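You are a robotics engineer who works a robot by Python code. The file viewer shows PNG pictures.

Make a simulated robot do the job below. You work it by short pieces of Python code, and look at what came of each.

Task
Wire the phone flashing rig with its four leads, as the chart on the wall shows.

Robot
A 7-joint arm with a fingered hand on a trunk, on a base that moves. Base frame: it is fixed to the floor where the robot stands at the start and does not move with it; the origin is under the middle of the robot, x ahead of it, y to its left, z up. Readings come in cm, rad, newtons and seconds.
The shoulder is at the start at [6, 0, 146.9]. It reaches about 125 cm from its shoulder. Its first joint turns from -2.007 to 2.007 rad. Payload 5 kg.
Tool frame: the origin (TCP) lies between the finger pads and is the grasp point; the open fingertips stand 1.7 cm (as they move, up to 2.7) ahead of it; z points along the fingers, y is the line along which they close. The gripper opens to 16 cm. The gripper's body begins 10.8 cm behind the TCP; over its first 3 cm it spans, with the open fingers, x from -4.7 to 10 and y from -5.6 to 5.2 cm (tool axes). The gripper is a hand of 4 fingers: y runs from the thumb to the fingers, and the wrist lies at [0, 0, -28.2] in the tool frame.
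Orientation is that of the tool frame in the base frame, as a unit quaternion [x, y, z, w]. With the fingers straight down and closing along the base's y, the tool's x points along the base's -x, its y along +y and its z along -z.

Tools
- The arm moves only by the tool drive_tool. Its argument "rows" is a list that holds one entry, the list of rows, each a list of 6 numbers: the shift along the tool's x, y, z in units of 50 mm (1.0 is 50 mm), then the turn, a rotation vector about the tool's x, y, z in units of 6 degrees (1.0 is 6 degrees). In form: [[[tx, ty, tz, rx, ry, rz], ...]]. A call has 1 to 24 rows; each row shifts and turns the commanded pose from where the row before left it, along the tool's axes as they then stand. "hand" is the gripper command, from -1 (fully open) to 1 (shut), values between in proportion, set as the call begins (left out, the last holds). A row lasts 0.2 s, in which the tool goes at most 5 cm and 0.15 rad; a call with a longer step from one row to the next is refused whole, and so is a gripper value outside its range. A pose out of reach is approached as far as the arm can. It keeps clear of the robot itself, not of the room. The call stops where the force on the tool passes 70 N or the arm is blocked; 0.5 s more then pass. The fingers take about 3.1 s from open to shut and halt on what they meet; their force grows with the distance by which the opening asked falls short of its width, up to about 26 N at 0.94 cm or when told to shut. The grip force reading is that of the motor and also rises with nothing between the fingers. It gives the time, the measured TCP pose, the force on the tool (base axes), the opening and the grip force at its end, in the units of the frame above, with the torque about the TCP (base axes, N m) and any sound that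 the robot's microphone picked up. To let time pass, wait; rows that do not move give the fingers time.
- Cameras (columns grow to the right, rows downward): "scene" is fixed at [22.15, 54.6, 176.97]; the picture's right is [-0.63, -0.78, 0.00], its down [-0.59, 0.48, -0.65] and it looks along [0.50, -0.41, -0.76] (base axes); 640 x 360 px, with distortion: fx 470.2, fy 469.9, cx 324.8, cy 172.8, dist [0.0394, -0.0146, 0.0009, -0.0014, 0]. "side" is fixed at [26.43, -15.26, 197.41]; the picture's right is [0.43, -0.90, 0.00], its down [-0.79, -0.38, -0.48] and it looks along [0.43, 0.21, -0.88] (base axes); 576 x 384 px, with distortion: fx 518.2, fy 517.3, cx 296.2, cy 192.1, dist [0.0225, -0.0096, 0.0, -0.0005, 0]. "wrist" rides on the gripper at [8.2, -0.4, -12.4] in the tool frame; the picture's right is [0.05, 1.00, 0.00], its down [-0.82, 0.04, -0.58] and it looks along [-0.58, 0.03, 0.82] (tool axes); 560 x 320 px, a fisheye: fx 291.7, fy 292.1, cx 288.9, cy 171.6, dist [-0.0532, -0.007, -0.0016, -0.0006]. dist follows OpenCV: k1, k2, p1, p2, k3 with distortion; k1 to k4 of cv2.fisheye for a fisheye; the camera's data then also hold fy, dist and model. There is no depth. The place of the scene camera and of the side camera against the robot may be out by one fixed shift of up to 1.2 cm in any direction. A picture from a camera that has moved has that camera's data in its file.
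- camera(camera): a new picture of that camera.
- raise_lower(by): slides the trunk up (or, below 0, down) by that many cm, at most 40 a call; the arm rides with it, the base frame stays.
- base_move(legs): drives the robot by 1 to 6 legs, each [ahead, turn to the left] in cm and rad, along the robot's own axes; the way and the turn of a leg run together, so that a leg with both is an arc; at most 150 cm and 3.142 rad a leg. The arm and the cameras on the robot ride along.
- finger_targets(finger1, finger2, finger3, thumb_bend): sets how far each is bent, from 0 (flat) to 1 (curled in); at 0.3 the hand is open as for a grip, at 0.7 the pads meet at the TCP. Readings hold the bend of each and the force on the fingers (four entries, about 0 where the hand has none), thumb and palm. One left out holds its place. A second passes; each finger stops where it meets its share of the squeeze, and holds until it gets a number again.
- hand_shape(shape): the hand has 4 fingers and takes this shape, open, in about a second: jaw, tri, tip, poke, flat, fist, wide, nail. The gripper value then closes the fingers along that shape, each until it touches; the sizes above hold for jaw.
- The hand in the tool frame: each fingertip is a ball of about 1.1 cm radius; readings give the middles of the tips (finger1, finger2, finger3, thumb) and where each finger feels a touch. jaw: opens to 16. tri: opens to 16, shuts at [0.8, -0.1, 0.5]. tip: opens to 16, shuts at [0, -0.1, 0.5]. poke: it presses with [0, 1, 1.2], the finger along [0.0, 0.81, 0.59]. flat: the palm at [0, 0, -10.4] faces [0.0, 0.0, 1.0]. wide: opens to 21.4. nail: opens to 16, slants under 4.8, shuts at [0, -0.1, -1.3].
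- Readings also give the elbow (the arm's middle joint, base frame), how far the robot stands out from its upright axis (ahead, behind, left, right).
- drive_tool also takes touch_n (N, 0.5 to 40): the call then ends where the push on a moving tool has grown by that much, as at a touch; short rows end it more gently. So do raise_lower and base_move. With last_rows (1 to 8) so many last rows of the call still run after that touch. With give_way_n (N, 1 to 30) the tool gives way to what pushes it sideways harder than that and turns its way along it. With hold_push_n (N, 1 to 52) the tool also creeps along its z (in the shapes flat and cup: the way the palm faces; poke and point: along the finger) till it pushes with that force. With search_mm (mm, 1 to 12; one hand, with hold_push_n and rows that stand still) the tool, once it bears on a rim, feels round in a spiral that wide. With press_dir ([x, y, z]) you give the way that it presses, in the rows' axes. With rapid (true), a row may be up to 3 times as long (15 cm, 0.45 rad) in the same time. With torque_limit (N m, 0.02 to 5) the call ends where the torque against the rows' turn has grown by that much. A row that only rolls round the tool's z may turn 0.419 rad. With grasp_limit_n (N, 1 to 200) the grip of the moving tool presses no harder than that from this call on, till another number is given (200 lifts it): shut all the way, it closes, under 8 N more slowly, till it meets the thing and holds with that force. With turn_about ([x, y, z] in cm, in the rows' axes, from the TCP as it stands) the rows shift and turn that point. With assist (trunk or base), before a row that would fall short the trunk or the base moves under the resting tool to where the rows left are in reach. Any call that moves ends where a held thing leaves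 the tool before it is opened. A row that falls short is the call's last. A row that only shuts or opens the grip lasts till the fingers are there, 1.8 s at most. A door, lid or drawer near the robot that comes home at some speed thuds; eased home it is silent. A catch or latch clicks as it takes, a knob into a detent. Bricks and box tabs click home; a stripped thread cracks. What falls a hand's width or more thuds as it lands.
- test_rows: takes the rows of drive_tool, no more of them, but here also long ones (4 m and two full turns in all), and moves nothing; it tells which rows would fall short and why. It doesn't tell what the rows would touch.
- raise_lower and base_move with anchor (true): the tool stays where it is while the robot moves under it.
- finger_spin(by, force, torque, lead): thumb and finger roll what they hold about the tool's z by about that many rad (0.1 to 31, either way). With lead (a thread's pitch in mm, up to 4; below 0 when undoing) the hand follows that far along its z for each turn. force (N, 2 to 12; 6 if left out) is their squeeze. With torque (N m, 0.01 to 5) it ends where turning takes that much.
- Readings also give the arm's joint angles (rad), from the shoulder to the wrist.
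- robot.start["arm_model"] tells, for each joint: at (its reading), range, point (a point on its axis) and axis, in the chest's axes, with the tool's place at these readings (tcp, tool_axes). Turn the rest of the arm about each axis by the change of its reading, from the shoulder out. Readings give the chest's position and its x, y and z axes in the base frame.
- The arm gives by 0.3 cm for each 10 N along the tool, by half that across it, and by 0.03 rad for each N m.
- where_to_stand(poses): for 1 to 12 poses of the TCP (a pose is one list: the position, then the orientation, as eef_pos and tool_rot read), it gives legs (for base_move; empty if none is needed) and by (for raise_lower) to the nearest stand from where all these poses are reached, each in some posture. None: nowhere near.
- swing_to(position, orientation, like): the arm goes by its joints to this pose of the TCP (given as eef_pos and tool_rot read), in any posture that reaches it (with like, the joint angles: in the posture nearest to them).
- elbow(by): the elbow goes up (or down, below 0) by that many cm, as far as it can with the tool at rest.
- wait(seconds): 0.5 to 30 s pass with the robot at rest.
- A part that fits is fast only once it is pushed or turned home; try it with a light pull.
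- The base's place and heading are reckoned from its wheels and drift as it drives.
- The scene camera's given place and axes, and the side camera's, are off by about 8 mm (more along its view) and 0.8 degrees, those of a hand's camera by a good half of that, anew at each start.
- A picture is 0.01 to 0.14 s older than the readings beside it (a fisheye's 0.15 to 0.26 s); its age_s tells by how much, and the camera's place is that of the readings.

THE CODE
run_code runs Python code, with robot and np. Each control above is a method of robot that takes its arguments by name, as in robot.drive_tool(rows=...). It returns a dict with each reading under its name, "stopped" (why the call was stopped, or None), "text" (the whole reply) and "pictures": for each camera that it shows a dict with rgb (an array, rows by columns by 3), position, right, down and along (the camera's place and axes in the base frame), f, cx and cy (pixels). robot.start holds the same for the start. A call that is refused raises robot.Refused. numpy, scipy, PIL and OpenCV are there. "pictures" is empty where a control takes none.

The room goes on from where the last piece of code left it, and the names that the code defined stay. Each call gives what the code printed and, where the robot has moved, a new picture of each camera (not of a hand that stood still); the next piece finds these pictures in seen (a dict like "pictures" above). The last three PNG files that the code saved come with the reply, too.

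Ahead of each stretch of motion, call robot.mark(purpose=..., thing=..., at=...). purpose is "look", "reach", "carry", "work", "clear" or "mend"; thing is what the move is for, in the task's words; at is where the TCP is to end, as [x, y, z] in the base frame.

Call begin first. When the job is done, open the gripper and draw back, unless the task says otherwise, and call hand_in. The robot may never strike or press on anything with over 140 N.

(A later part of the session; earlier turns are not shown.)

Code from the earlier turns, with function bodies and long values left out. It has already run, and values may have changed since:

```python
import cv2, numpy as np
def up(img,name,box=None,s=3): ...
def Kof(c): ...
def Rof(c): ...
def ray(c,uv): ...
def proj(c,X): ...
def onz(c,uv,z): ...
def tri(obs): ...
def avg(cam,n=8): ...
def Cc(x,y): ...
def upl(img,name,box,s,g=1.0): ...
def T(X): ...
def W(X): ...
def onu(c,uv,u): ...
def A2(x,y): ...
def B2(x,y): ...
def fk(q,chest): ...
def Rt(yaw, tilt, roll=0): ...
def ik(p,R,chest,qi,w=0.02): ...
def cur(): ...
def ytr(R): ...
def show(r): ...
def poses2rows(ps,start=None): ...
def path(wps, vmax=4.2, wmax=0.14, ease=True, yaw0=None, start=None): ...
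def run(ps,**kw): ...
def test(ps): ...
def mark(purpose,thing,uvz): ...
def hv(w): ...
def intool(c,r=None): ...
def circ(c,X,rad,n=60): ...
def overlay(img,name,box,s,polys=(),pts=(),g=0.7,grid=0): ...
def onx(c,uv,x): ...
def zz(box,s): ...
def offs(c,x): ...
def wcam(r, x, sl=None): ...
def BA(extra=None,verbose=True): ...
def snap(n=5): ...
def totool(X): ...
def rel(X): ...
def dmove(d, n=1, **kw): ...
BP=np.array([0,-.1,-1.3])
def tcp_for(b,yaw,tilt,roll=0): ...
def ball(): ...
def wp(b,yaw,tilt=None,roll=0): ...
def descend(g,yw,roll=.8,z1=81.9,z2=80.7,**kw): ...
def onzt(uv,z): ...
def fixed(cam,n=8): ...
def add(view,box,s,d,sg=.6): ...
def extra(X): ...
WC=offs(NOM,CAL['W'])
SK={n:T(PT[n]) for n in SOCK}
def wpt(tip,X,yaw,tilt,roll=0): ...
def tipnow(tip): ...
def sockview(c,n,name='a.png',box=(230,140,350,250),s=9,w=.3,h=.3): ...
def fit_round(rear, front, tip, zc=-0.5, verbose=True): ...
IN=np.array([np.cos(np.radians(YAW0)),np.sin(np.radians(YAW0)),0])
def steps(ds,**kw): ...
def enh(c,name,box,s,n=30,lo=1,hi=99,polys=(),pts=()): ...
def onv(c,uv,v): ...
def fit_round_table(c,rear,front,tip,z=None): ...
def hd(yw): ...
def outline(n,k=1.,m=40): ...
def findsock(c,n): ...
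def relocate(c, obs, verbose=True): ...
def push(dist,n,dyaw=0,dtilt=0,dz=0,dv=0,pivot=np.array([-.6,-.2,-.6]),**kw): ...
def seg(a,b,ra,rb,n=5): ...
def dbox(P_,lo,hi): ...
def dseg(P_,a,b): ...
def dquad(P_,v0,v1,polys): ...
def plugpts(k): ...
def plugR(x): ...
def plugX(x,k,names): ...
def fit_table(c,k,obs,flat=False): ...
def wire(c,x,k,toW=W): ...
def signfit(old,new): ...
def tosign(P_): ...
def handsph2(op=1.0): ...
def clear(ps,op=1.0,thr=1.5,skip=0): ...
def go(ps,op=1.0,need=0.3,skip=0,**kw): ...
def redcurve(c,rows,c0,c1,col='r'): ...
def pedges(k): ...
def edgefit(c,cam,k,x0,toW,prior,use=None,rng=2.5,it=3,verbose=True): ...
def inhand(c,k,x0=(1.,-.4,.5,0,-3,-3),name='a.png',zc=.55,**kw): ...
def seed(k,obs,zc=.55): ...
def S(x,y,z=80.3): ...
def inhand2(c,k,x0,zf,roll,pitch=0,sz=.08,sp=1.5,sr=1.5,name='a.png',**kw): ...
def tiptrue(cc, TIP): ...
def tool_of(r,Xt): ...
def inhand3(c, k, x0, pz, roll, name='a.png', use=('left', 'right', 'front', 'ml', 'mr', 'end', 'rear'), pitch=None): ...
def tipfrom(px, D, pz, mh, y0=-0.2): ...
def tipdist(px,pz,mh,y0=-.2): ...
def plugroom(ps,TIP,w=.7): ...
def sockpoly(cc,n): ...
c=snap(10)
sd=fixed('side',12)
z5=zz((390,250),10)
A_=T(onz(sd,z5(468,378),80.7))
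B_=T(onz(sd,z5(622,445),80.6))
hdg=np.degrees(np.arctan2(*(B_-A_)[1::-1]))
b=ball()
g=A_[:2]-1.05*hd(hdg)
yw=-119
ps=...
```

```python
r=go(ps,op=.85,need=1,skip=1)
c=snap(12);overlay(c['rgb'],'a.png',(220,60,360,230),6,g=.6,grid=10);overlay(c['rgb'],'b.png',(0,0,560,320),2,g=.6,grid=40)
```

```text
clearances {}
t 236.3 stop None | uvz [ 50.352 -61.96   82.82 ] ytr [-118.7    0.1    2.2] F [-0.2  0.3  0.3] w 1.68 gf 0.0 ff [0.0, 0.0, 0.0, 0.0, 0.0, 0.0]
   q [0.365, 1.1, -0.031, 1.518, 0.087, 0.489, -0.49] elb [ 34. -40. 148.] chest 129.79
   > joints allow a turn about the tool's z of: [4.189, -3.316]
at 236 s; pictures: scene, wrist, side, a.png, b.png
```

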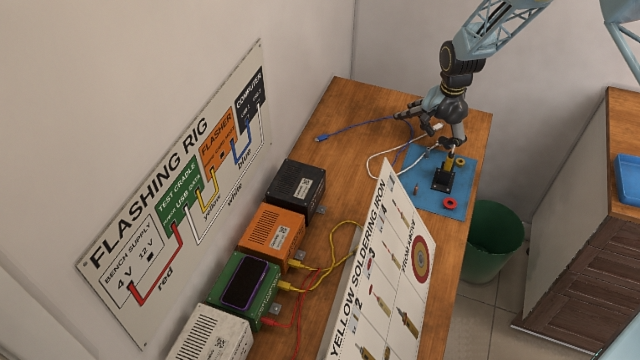

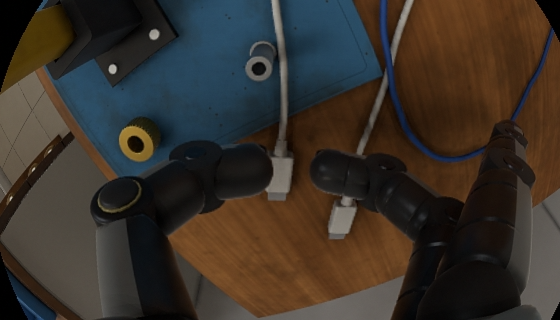

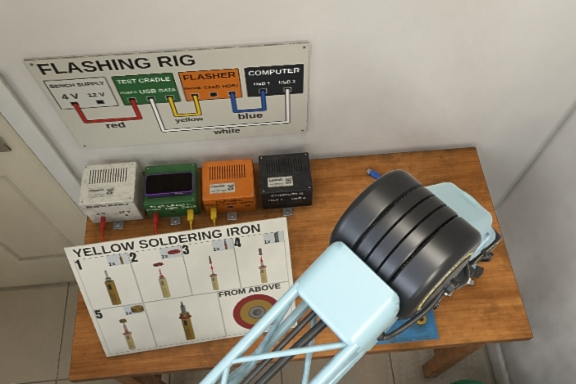

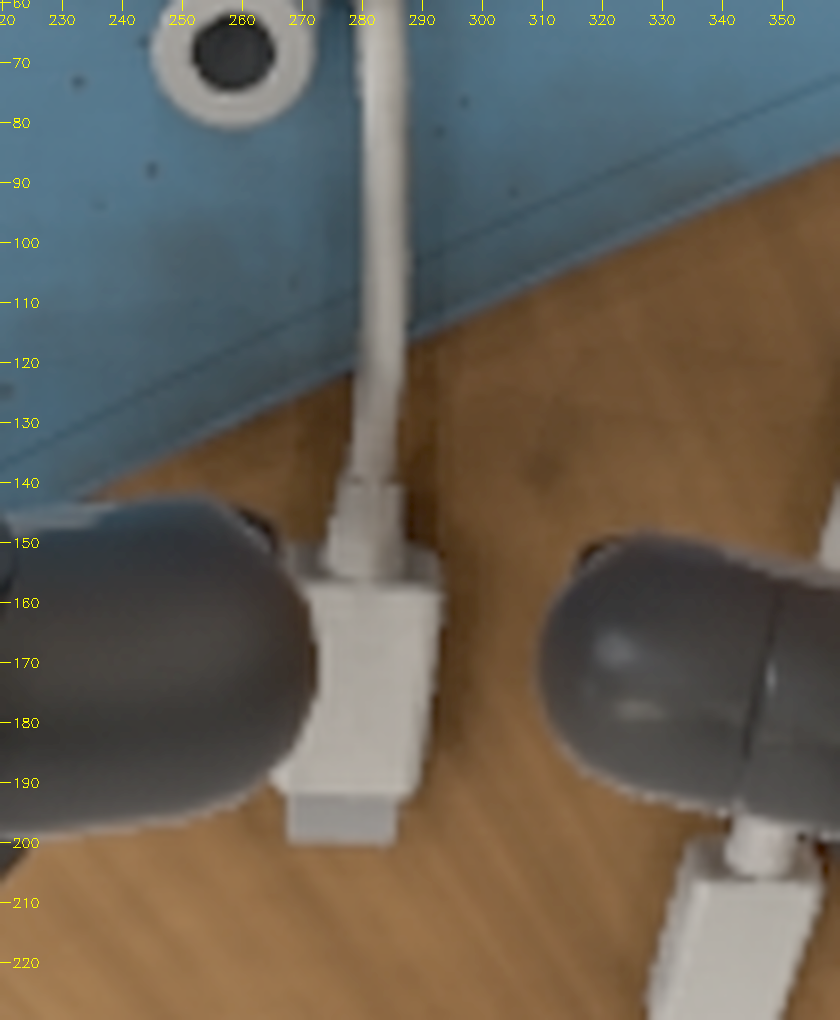

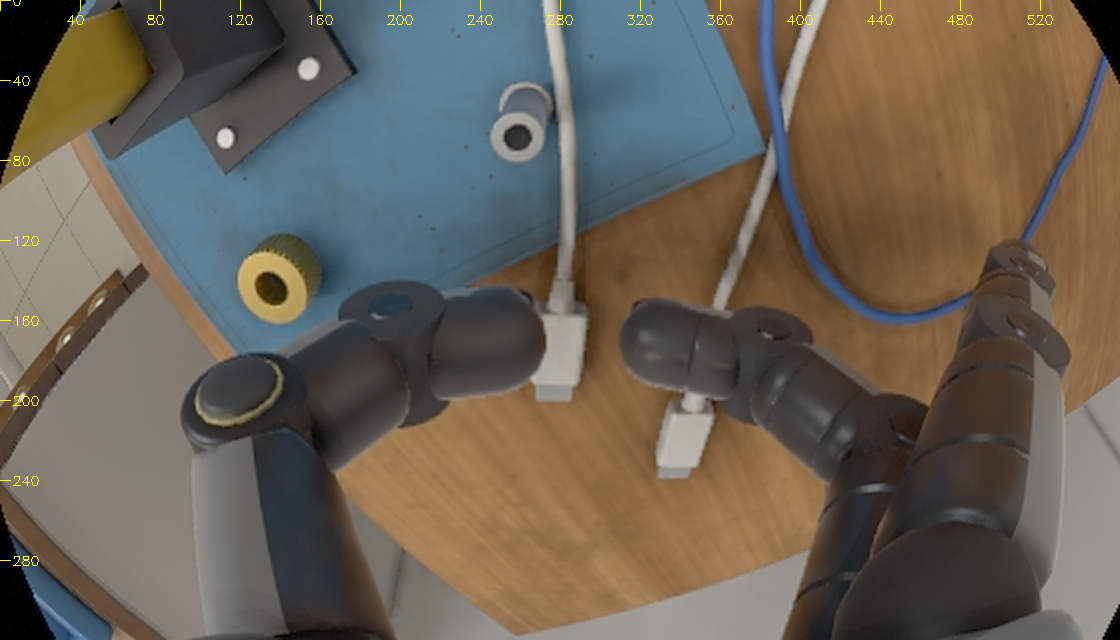

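```python
za=zz((220,60),6)
xw=fit_table(c,'usb',{'rl':za(441,586),'fl':za(418,795),'fr':za(272,793),'tl':za(397,844),'tr':za(287,843)})
print('sleeve',T(onz(c,(263,53),80.3)).round(2),'cord',T(onz(c,[(279.5,53),(283.5,80),(283.5,115),(281.5,138)],80.5)).round(2)[:,:2].tolist(),'mat edge',T(onz(c,[(240,139),(300,112),(355,87)],80.1)).round(2)[:,:2].tolist())
overlay(c['rgb'],'b.png',(240,120,320,215),9,wire(c,xw,'usb'),g=.8,grid=10)
print(rel(W(xw[:3])))
```

```text
Traceback (most recent call last):
  File "code155", line 2, in <module>
    xw=fit_table(c,'usb',{'rl':za(441,586),'fl':za(418,795),'fr':za(272,793),'tl':za(397,844),'tr':za(287,843)})
  File "code67", line 11, in fit_table
    A_=T(onz(c,obs['rl'],80.9)+onz(c,obs['rr'],80.9))/2;B_=T(onz(c,obs['fl'],80.9)+onz(c,obs['fr'],80.9))/2
                                     ~~~^^^^^^
KeyError: 'rr'
at 236 s; pictures: none, as the robot has not moved
```

```python
xw=fit_table(c,'usb',{'rl':za(441,586),'rr':za(283,584),'fl':za(418,795),'fr':za(270,793),'tl':za(397,844),'tr':za(287,843)})
print('sleeve',T(onz(c,(263,53),80.3)).round(2),'cord',T(onz(c,[(279.5,53),(283.5,80),(283.5,115),(281.5,138)],80.5)).round(2)[:,:2].tolist(),'mat edge',T(onz(c,[(240,139),(300,112),(355,87)],80.1)).round(2)[:,:2].tolist())
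overlay(c['rgb'],'b.png',(240,120,320,215),9,wire(c,xw,'usb'),g=.8,grid=10)
print(rel(W(xw[:3])))
```

```text
rear [ 49.317 -62.828  80.599] yaw,pitch,roll [-120.4   -2.4   -2.8] rms 0.46
sleeve [ 51.29 -56.95  80.3 ] cord [[52.08, -57.31], [51.59, -58.79], [50.65, -60.69], [49.88, -61.98]] mat edge [[47.49, -61.06], [51.53, -61.11], [55.08, -61.02]]
[ 1.261 -0.343 -3.516]
at 236 s; pictures: b.png
```

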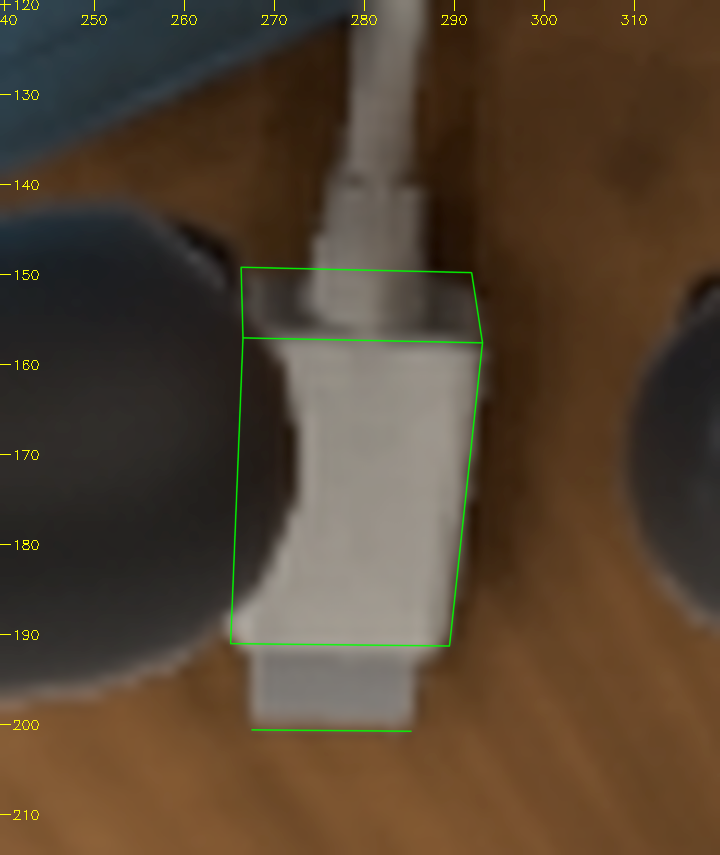

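```python
yw=-123;g=xw[:2]-1.03*hd(xw[3])+.08*hd(yw+90)
a=wp((g[0],g[1],82.0),yw,roll=1)
ps=path([a],vmax=.9,wmax=.05)+path([wp((g[0],g[1],80.9),yw,roll=1)],vmax=.22,ease=False,start=(W(a[:3]),Rt(*a[3:])))
r=go(ps,op=.6,need=.2,touch_n=3,hand=hv(1.05));print(ball())
c=snap(12);overlay(c['rgb'],'a.png',(220,60,360,250),5,g=.6,grid=10)
```

```text
clearances {('th', 'nut'): (1.3, 9)}
t 238.8 stop stopped in row 9: the force on the tool changed by as much as was asked; the commanded pose now lies on the row's line, as far along as the tool got | uvz [ 49.819 -62.016  80.22 ] ytr [-122.9   -0.2    0.8] F [0.4 0.5 2.5] w 1.0 gf 0.0 ff [0.0, 0.0, 0.1, 0.0, 2.7, 0.1]
   q [0.354, 1.148, -0.052, 1.482, 0.112, 0.501, -0.433] elb [ 35. -40. 146.] chest 129.78
   > touch: [-, -, -, [0.11, -1.89, -0.22]]
   > joints allow a turn about the tool's z of: [4.014, -3.316]
   > stopped in row 9: the force on the tool changed by as much as was asked; the commanded pose now lies on the row's line, as far along as the tool got
[ 49.717 -61.955  81.518]
at 239 s; pictures: scene, wrist, side, a.png
```

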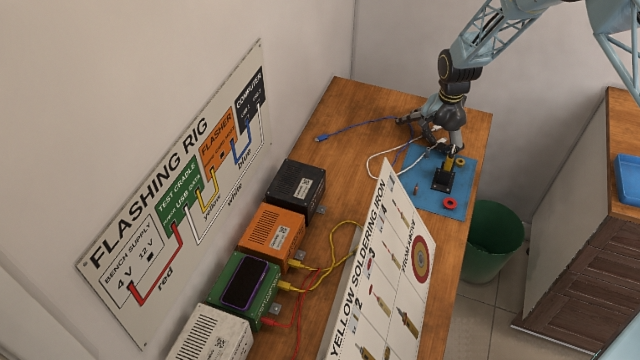

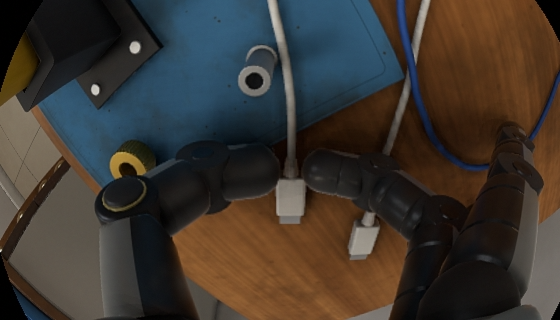

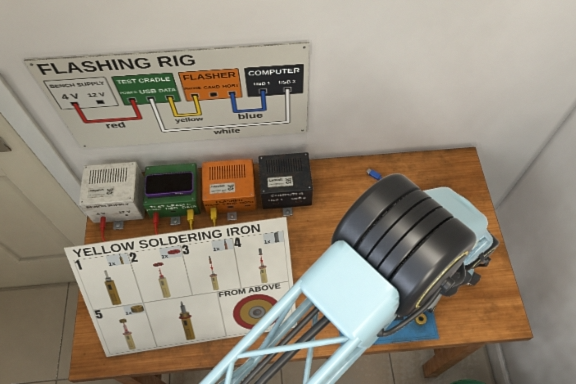

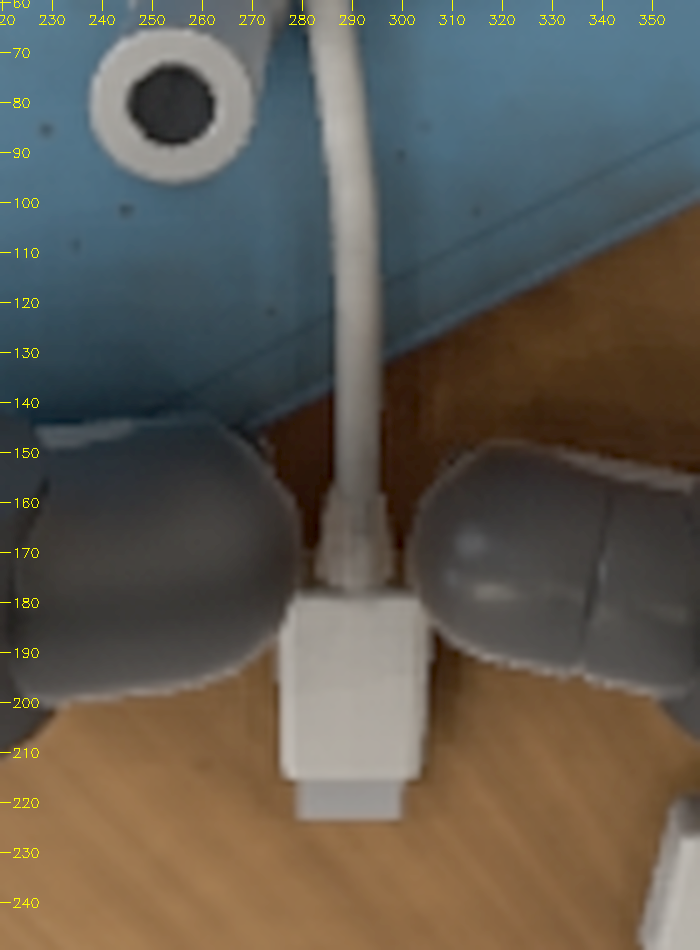

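```python
r=show(robot.drive_tool(rows=[[[0]*6]*3],hand=1,grasp_limit_n=5));print(r['fingertips'])
c0=snap(12);overlay(c0['rgb'],'a.png',(220,40,360,250),5,g=.6,grid=10)
```

```text
t 240.4 stop None | uvz [ 50.022 -61.927  80.27 ] ytr [-122.9   -0.2    1.1] F [ 1.6 -0.5  2. ] w 0.0 gf 3.5 ff [1.2, 3.5, 1.2, 0.0, 3.1, 0.0]
   q [0.356, 1.147, -0.049, 1.487, 0.112, 0.492, -0.435] elb [ 34. -40. 146.] chest 129.79
   > mean force: [-0.29, -0.12, 1.94]
   > touch: [[3.02, 11.24, 0.4], [-0.53, 0.21, -0.5], [-2.97, 11.23, 0.41], [-0.55, -0.41, -0.48]]
   > joints allow a turn about the tool's z of: [4.014, -3.316]
[[3.01, 11.35, -0.56], [0.02, 0.9, -1.13], [-3.0, 11.29, -0.54], [-0.07, -1.27, -1.34]]
at 240 s; pictures: scene, wrist, side, a.png
```

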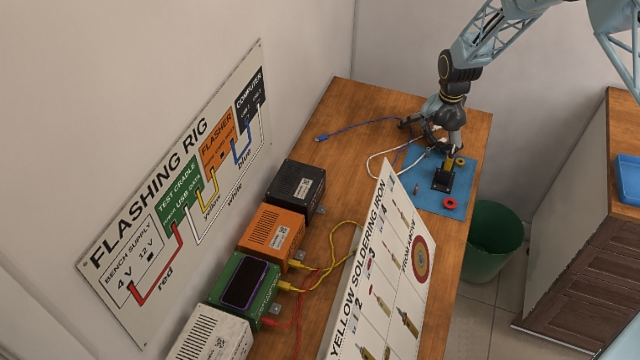

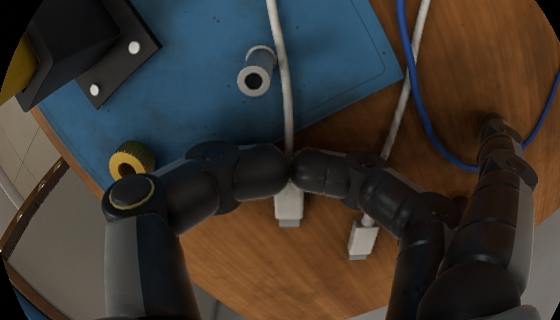

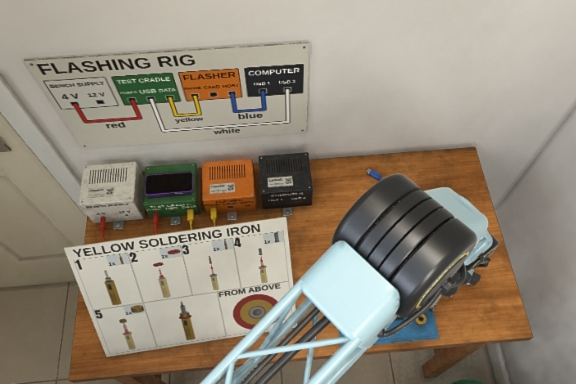

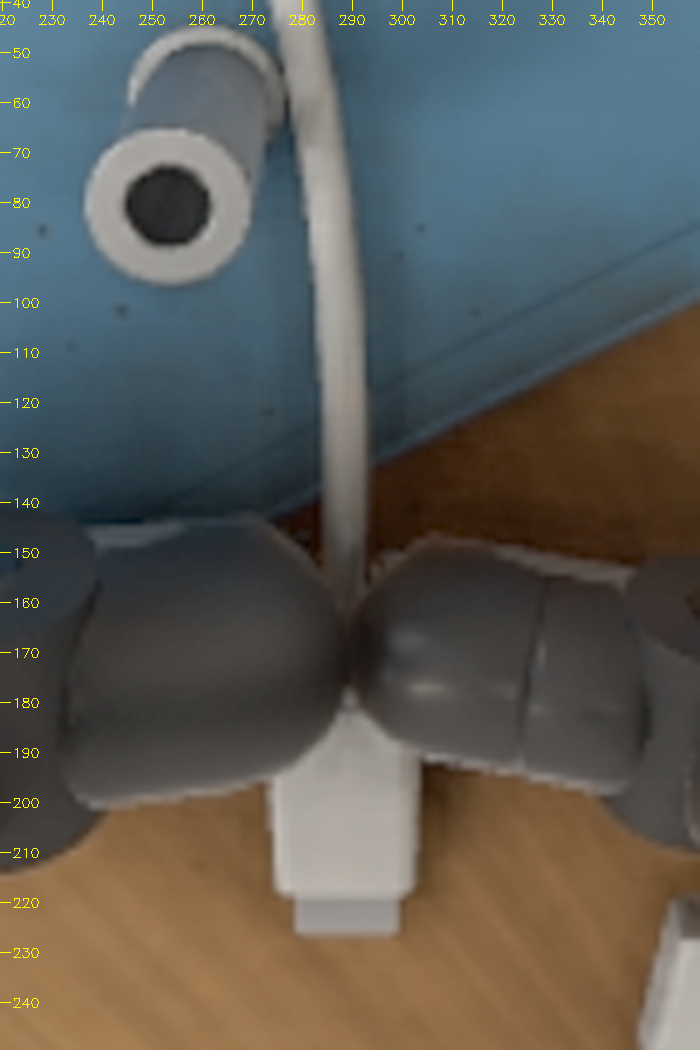

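```python
mark('carry','white lead, first plug',[67.6,-32.3,83.0])
b=ball()
ps=path([wp((b[0]+.25,b[1]-.1,82.4),-123,roll=1.5),wp((51.7,-62.8,83.6),-124,roll=2),wp((55,-64.3,86),-122,roll=2)],vmax=1.2,wmax=.1)
r=go(ps,op=.1,need=.3)
c=snap(12);overlay(c['rgb'],'a.png',(230,110,350,250),7,g=.6,grid=10);overlay(c['rgb'],'b.png',(0,0,560,320),2,g=.6,grid=40)
```

```text
clearances {}
t 242.3 stop None | uvz [ 55.041 -64.501  84.44 ] ytr [-122.1    0.1    1.8] F [-0.4  0.1  0.4] w 0.0 gf 3.4 ff [0.0, 3.5, 0.0, 0.0, 2.9, 0.1]
   q [0.321, 1.138, -0.059, 1.361, 0.105, 0.614, -0.405] elb [ 36. -39. 147.] chest 129.79
   > touch: [-, [-0.53, 0.22, -0.44], -, [-0.44, -0.44, -0.49]]
   > joints allow a turn about the tool's z of: [4.014, -3.316]
at 242 s; pictures: scene, wrist, side, a.png, b.png
```

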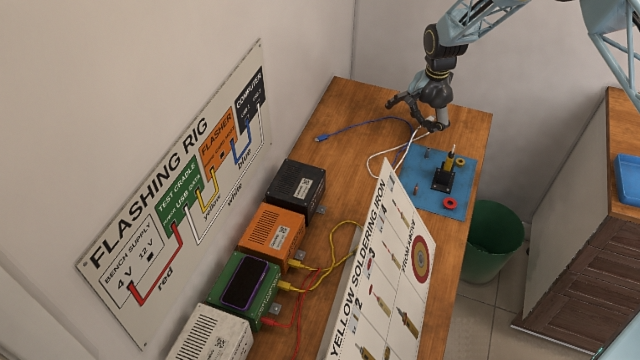

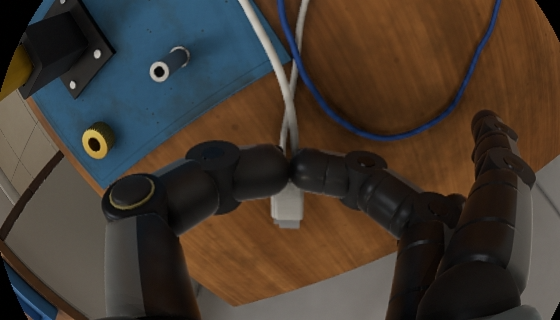

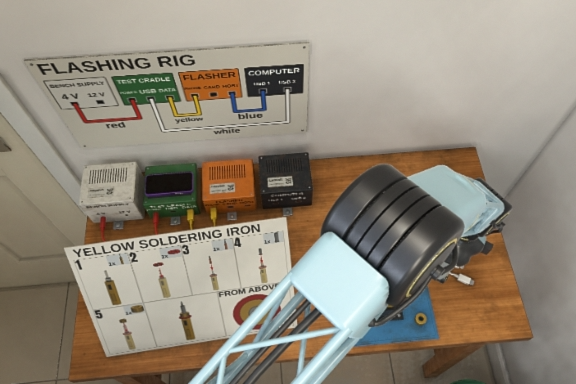

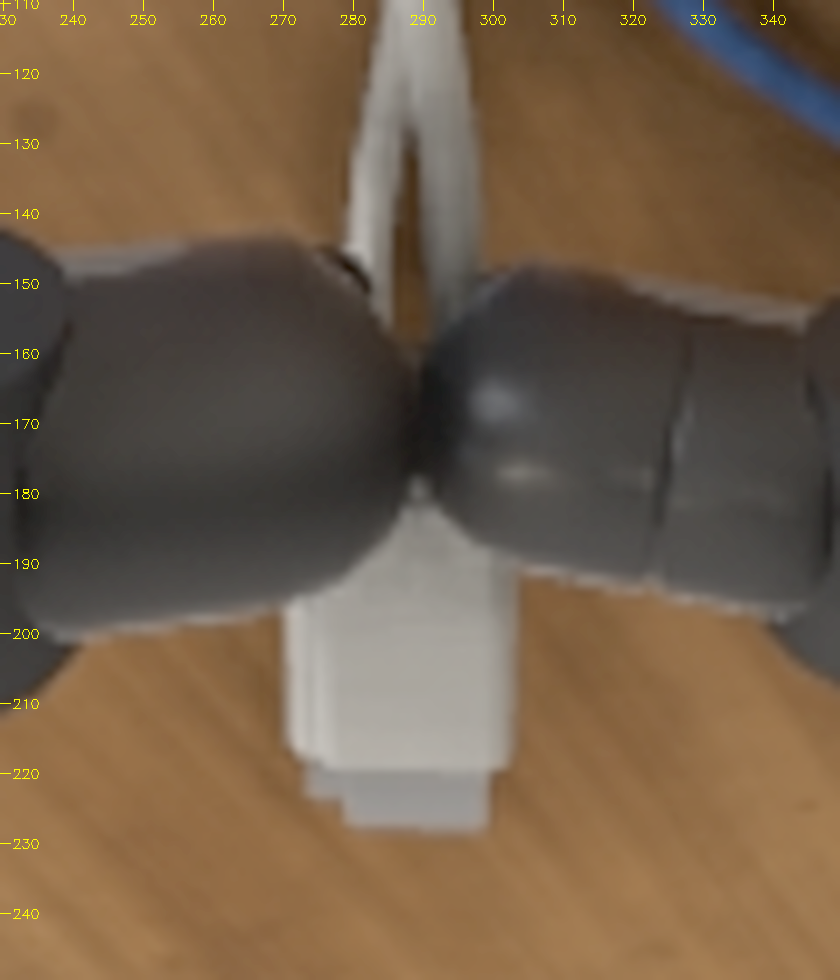

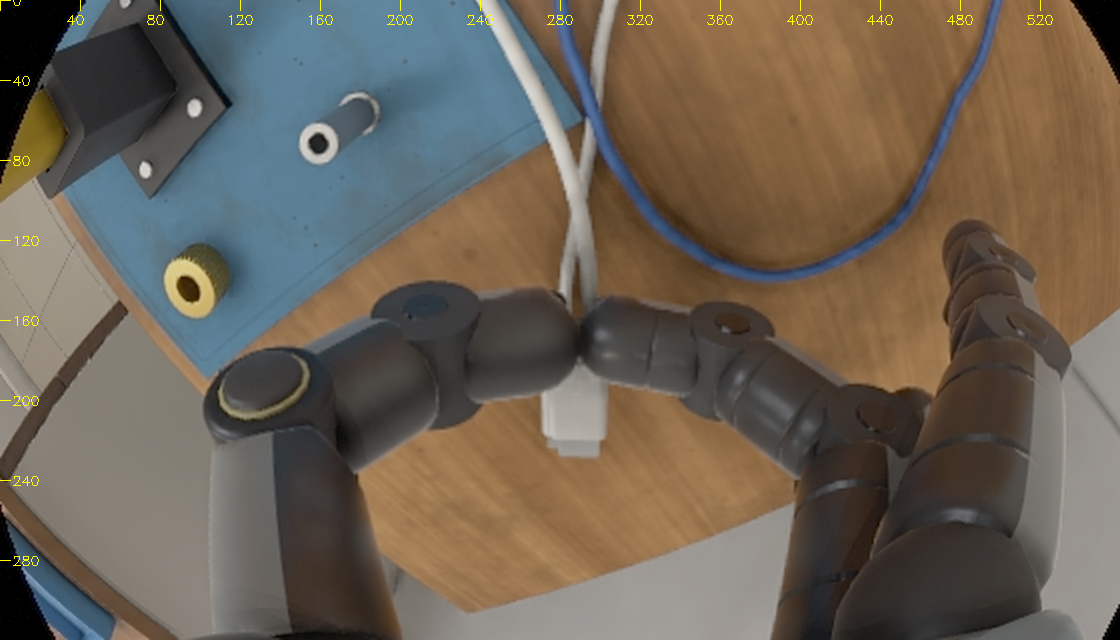

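```python
import inspect
print(BP, IN)
print(ball(), ytr(cur()[1]))
s=fixed('side');sc=fixed('scene');c=snap()
overlay(s['rgb'],'a.png',(0,0,576,384),2,grid=50)
overlay(sc['rgb'],'b.png',(0,0,640,360),2,grid=50)
overlay(c['rgb'],'c.png',(0,0,560,320),2,grid=50)
```

```text
[ 0.  -0.1 -1.3] [1.   0.01 0.  ]
[ 54.924 -64.423  85.736] [-122.056    0.139    1.785]
at 242 s; pictures: a.png, b.png, c.png
```

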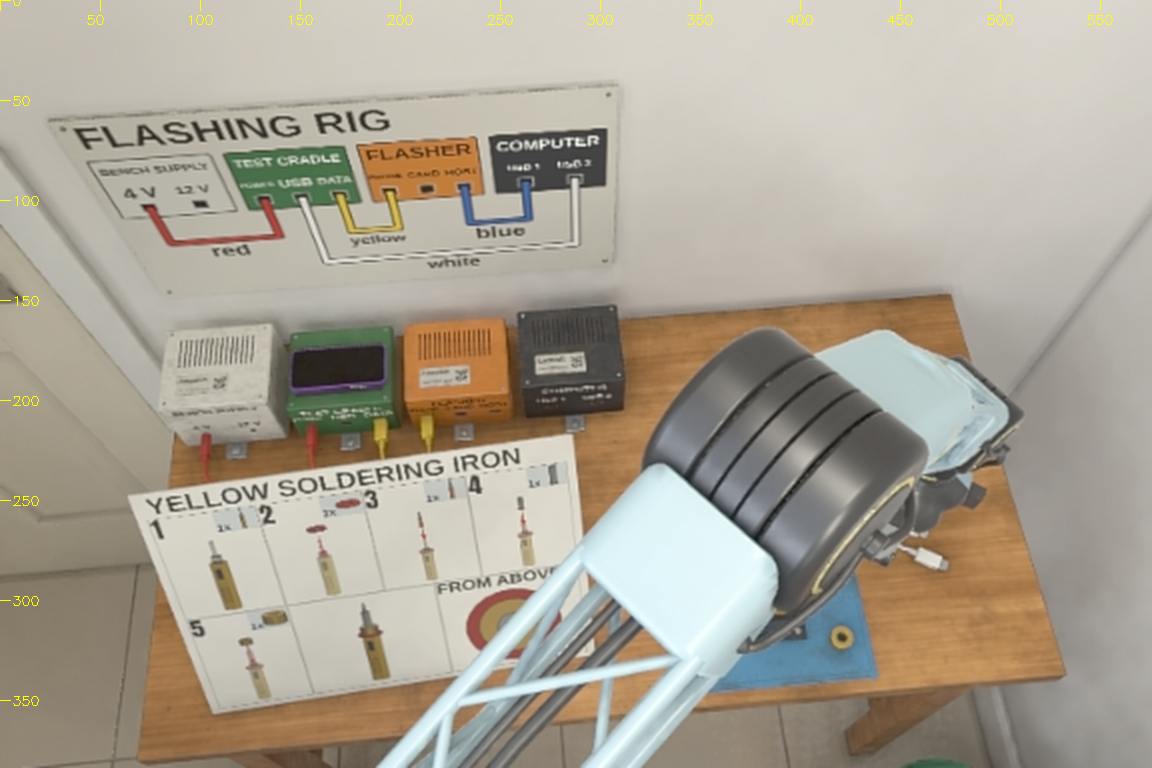

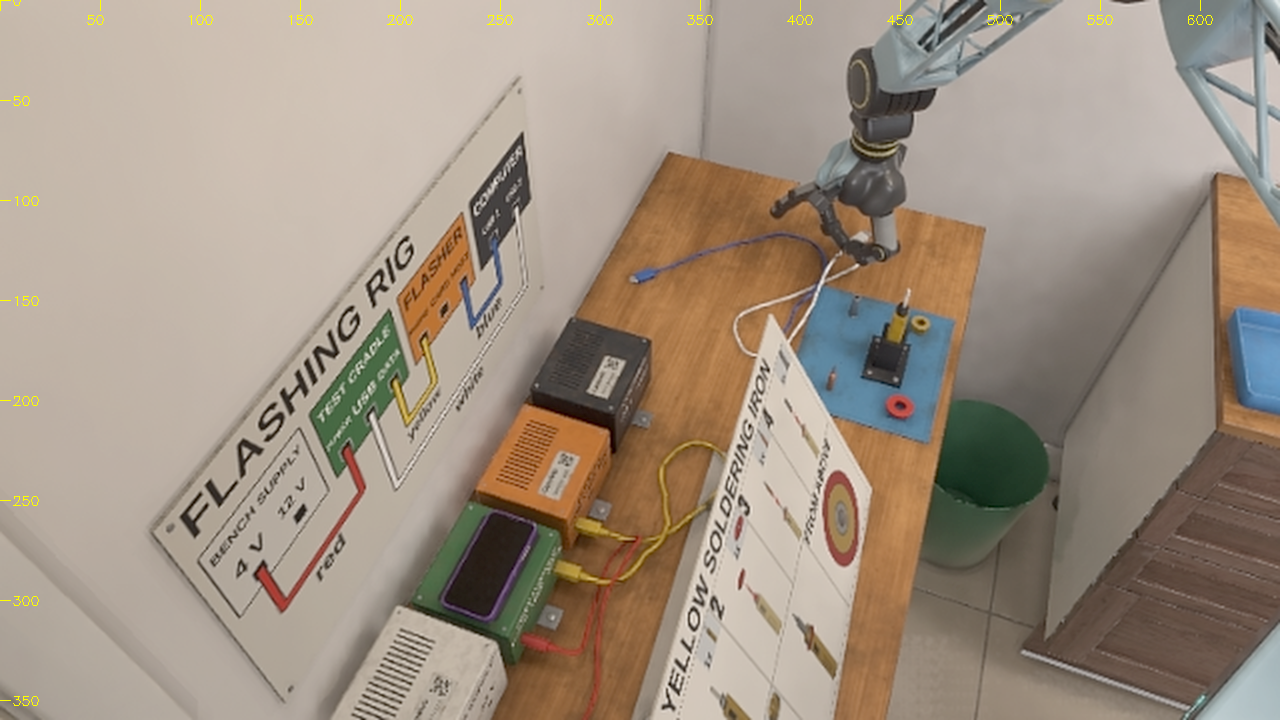

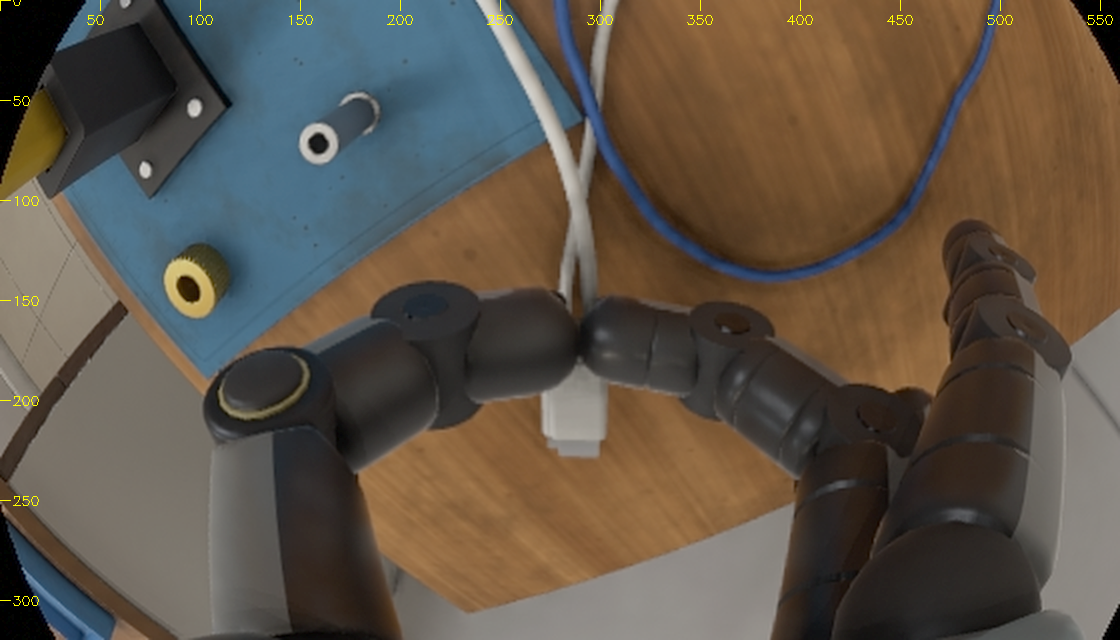

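```python
wps=[wp((64,-65,90),-92,0,2),wp((71,-61,91.5),-60,0,2),wp((74,-52,92),-25,0,2),wp((72,-42,92),0,0,2)]
ps=path(wps,vmax=3.2,wmax=.12)
print(len(ps));clear(ps,1.0,thr=4);test(ps)
D=tipdist((289,226.4),.28,.225);TIP,pit=tipfrom((289,228.2),D,.28,.225);print(D,TIP,pit)
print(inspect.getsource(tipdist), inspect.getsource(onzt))
```

```text
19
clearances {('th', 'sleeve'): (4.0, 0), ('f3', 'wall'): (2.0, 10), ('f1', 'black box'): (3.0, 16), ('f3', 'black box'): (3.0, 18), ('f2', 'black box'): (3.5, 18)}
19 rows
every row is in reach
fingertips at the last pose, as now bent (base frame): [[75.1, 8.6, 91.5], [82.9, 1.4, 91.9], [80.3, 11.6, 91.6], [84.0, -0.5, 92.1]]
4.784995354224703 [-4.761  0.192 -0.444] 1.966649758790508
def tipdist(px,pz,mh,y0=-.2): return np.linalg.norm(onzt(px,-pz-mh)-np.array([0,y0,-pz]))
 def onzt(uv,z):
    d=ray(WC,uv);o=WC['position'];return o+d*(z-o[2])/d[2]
at 242 s; pictures: scene, wrist, side
```

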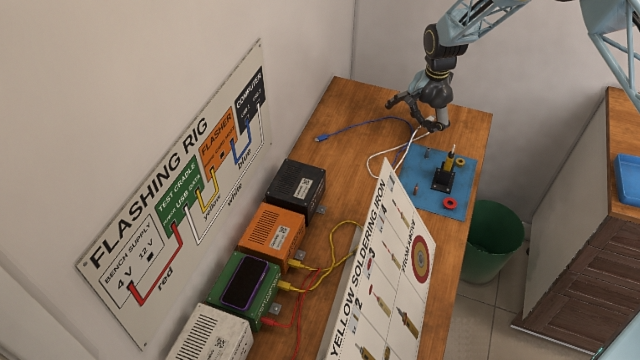

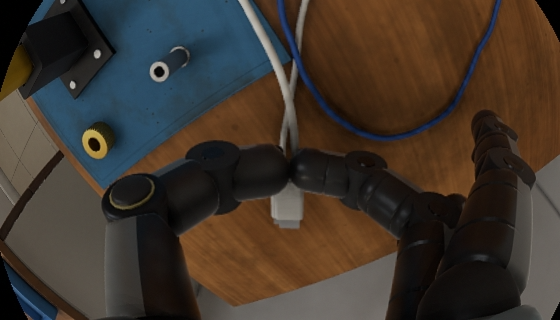

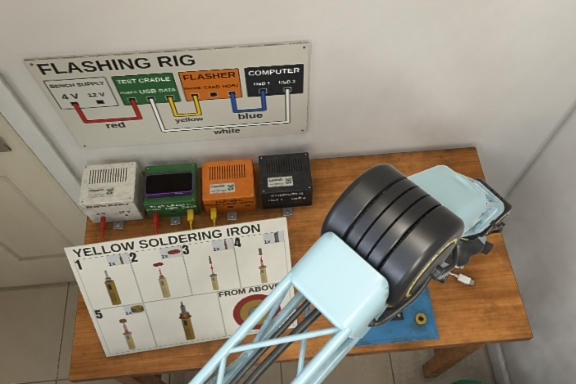

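```python
mark('carry','white lead plug to USB 2',(73,-48,92))
wps=[wp((64,-65,90),-92,0,2),wp((70.5,-61,91.5),-60,0,2),wp((73.5,-53,92),-27,0,2),wp((73,-48,92),-12,0,2)]
ps=path(wps,vmax=3.2,wmax=.12)
go(ps)
sc=fixed('scene');c=snap()
overlay(sc['rgb'],'b.png',(280,40,500,260),4,grid=20)
overlay(c['rgb'],'c.png',(0,0,560,320),2,grid=50)
```

```text
clearances {}
t 246.4 stop None | uvz [ 72.94  -47.772  90.69 ] ytr [-12.2  -0.1   2.1] F [-0.   0.1  0.2] w 0.0 gf 2.6 ff [0.0, 4.3, 0.1, 0.0, 3.9, 0.0]
   q [0.255, 1.124, 0.34, 1.274, -0.377, 0.819, -1.728] elb [ 39. -35. 147.] chest 129.79
   > touch: [-, [-0.49, 0.18, -0.4], -, [-0.45, -0.43, -0.52]]
   > joints allow a turn about the tool's z of: [5.585, -1.571]
at 246 s; pictures: scene, wrist, side, b.png, c.png
```

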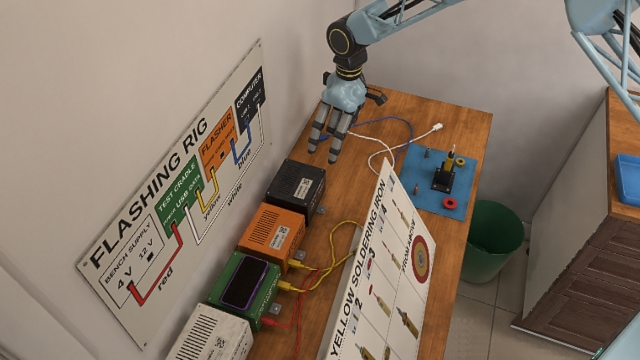

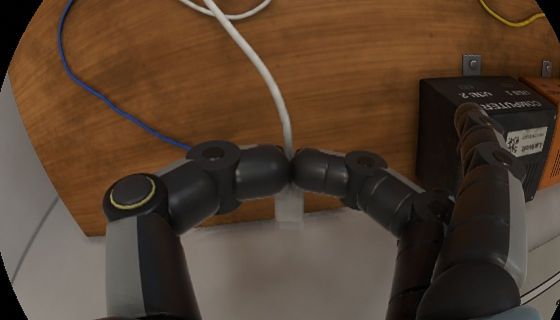

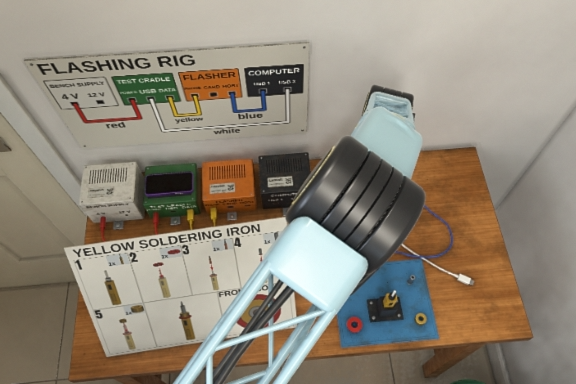

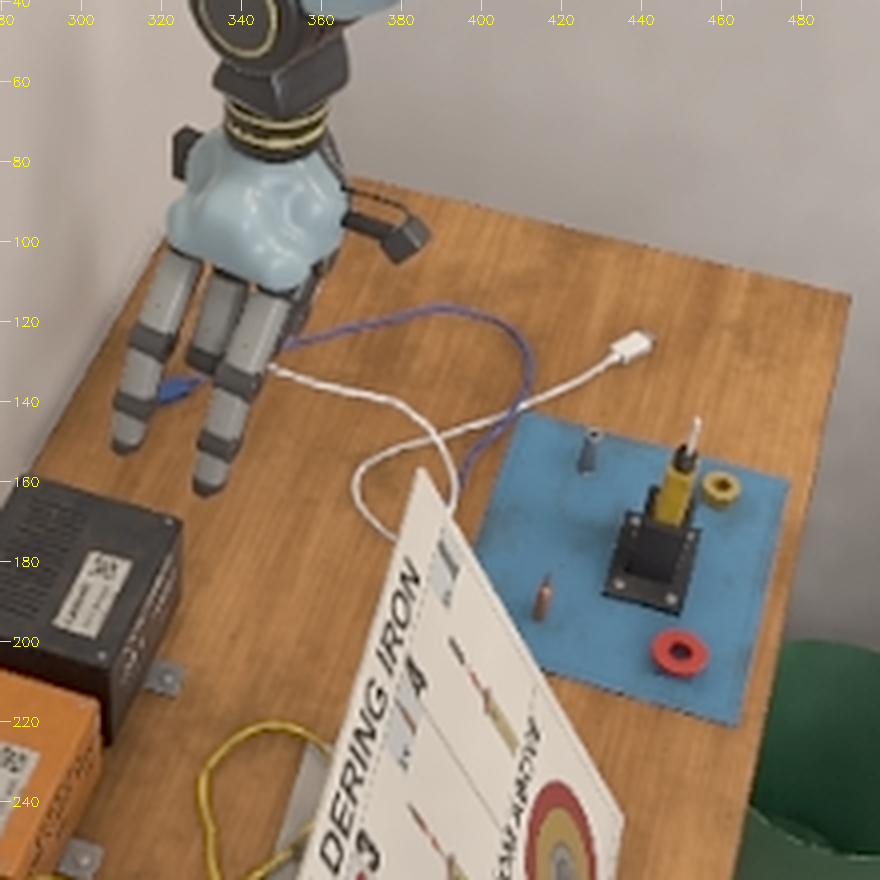

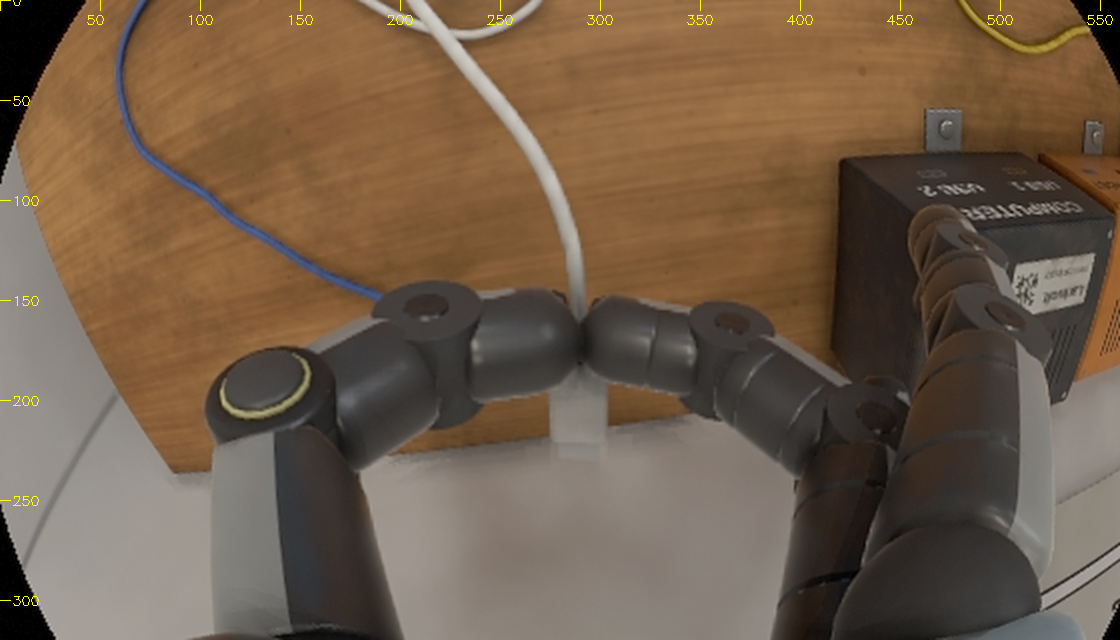

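```python
TIP,pit=tipfrom((289.5,228.8),D,.28,.225);print(TIP,pit)
pre=wpt(TIP,SK['USB2']+[-.75,0,.2],-1,-2,1);print(np.round(pre,2))
wps=[wp((70.5,-41,91.8),0,0,2),wp((67.8,-34.5,90.3),2,-1,1.5),wp((67.3,-32.6,87),1,-2,1),pre]
ps=path(wps,vmax=2.6,wmax=.12)
print(len(ps));clear(ps,1.0,thr=3);plugroom(ps,TIP);test(ps)
```

```text
[-4.756  0.222 -0.501] 2.645118952371895
[ 67.63 -32.54  83.15  -1.    -2.     1.  ]
10
clearances {('f3', 'black box'): (1.1, 9), ('f3', 'orange box'): (1.0, 9)}
plug room [9.8, 8.1, 5.8, 3.7, 1.8, 0.9, 0.7, 1.1, 1.0, 0.7]
10 rows
every row is in reach
fingertips at the last pose, as now bent (base frame): [[67.3, 13.7, 83.2], [74.5, 7.2, 84.3], [72.5, 16.6, 83.1], [75.6, 5.2, 84.5]]
at 246 s; pictures: scene, wrist, side
```

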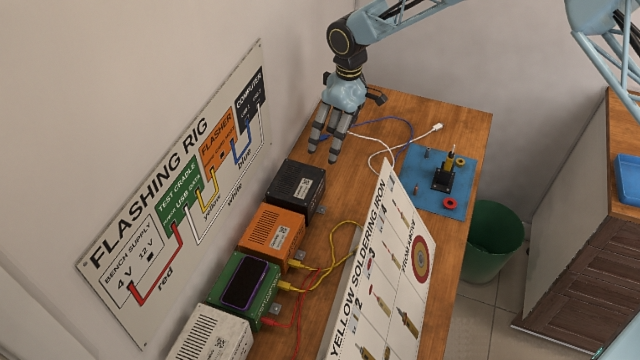

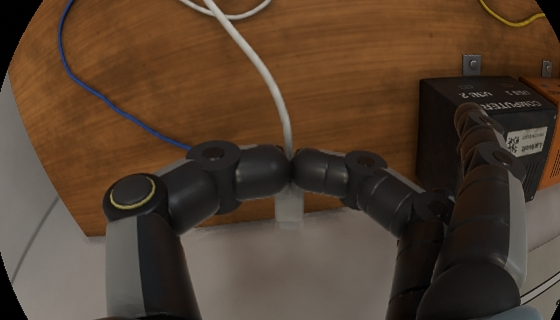

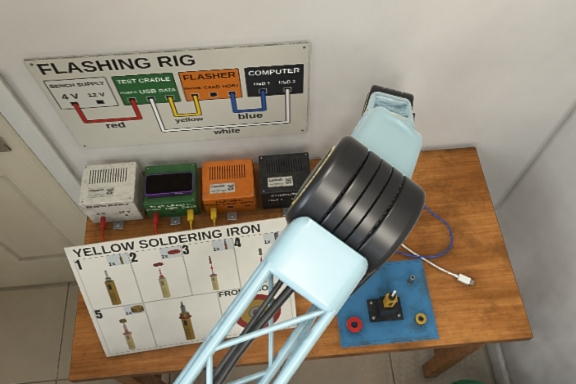

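```python
mark('carry','white lead plug to USB 2',pre)
go(ps)
c=snap(8)
overlay(c['rgb'],'c.png',(0,0,560,320),2,grid=50)
overlay(c['rgb'],'a.png',(240,160,340,260),9,[sockpoly(c,'USB2')],[proj(WC,TIP)],g=.55,grid=10)
```

```text
clearances {('f3', 'orange box'): (1.0, 9), ('f3', 'black box'): (1.1, 9)}
t 249.0 stop None | uvz [ 67.649 -32.653  83.32 ] ytr [-0.8 -2.   0.9] F [ 0.2 -0.6  0.4] w 0.0 gf 2.8 ff [0.1, 3.7, 0.0, 0.0, 3.4, 0.1]
   q [0.106, 1.082, 0.279, 1.614, -0.485, 0.557, -1.632] elb [ 43. -30. 150.] chest 129.79
   > touch: [-, [-0.53, 0.19, -0.53], -, [-0.41, -0.35, -0.53]]
   > joints allow a turn about the tool's z of: [5.76, -1.745]
at 249 s; pictures: scene, wrist, side, c.png, a.png
```

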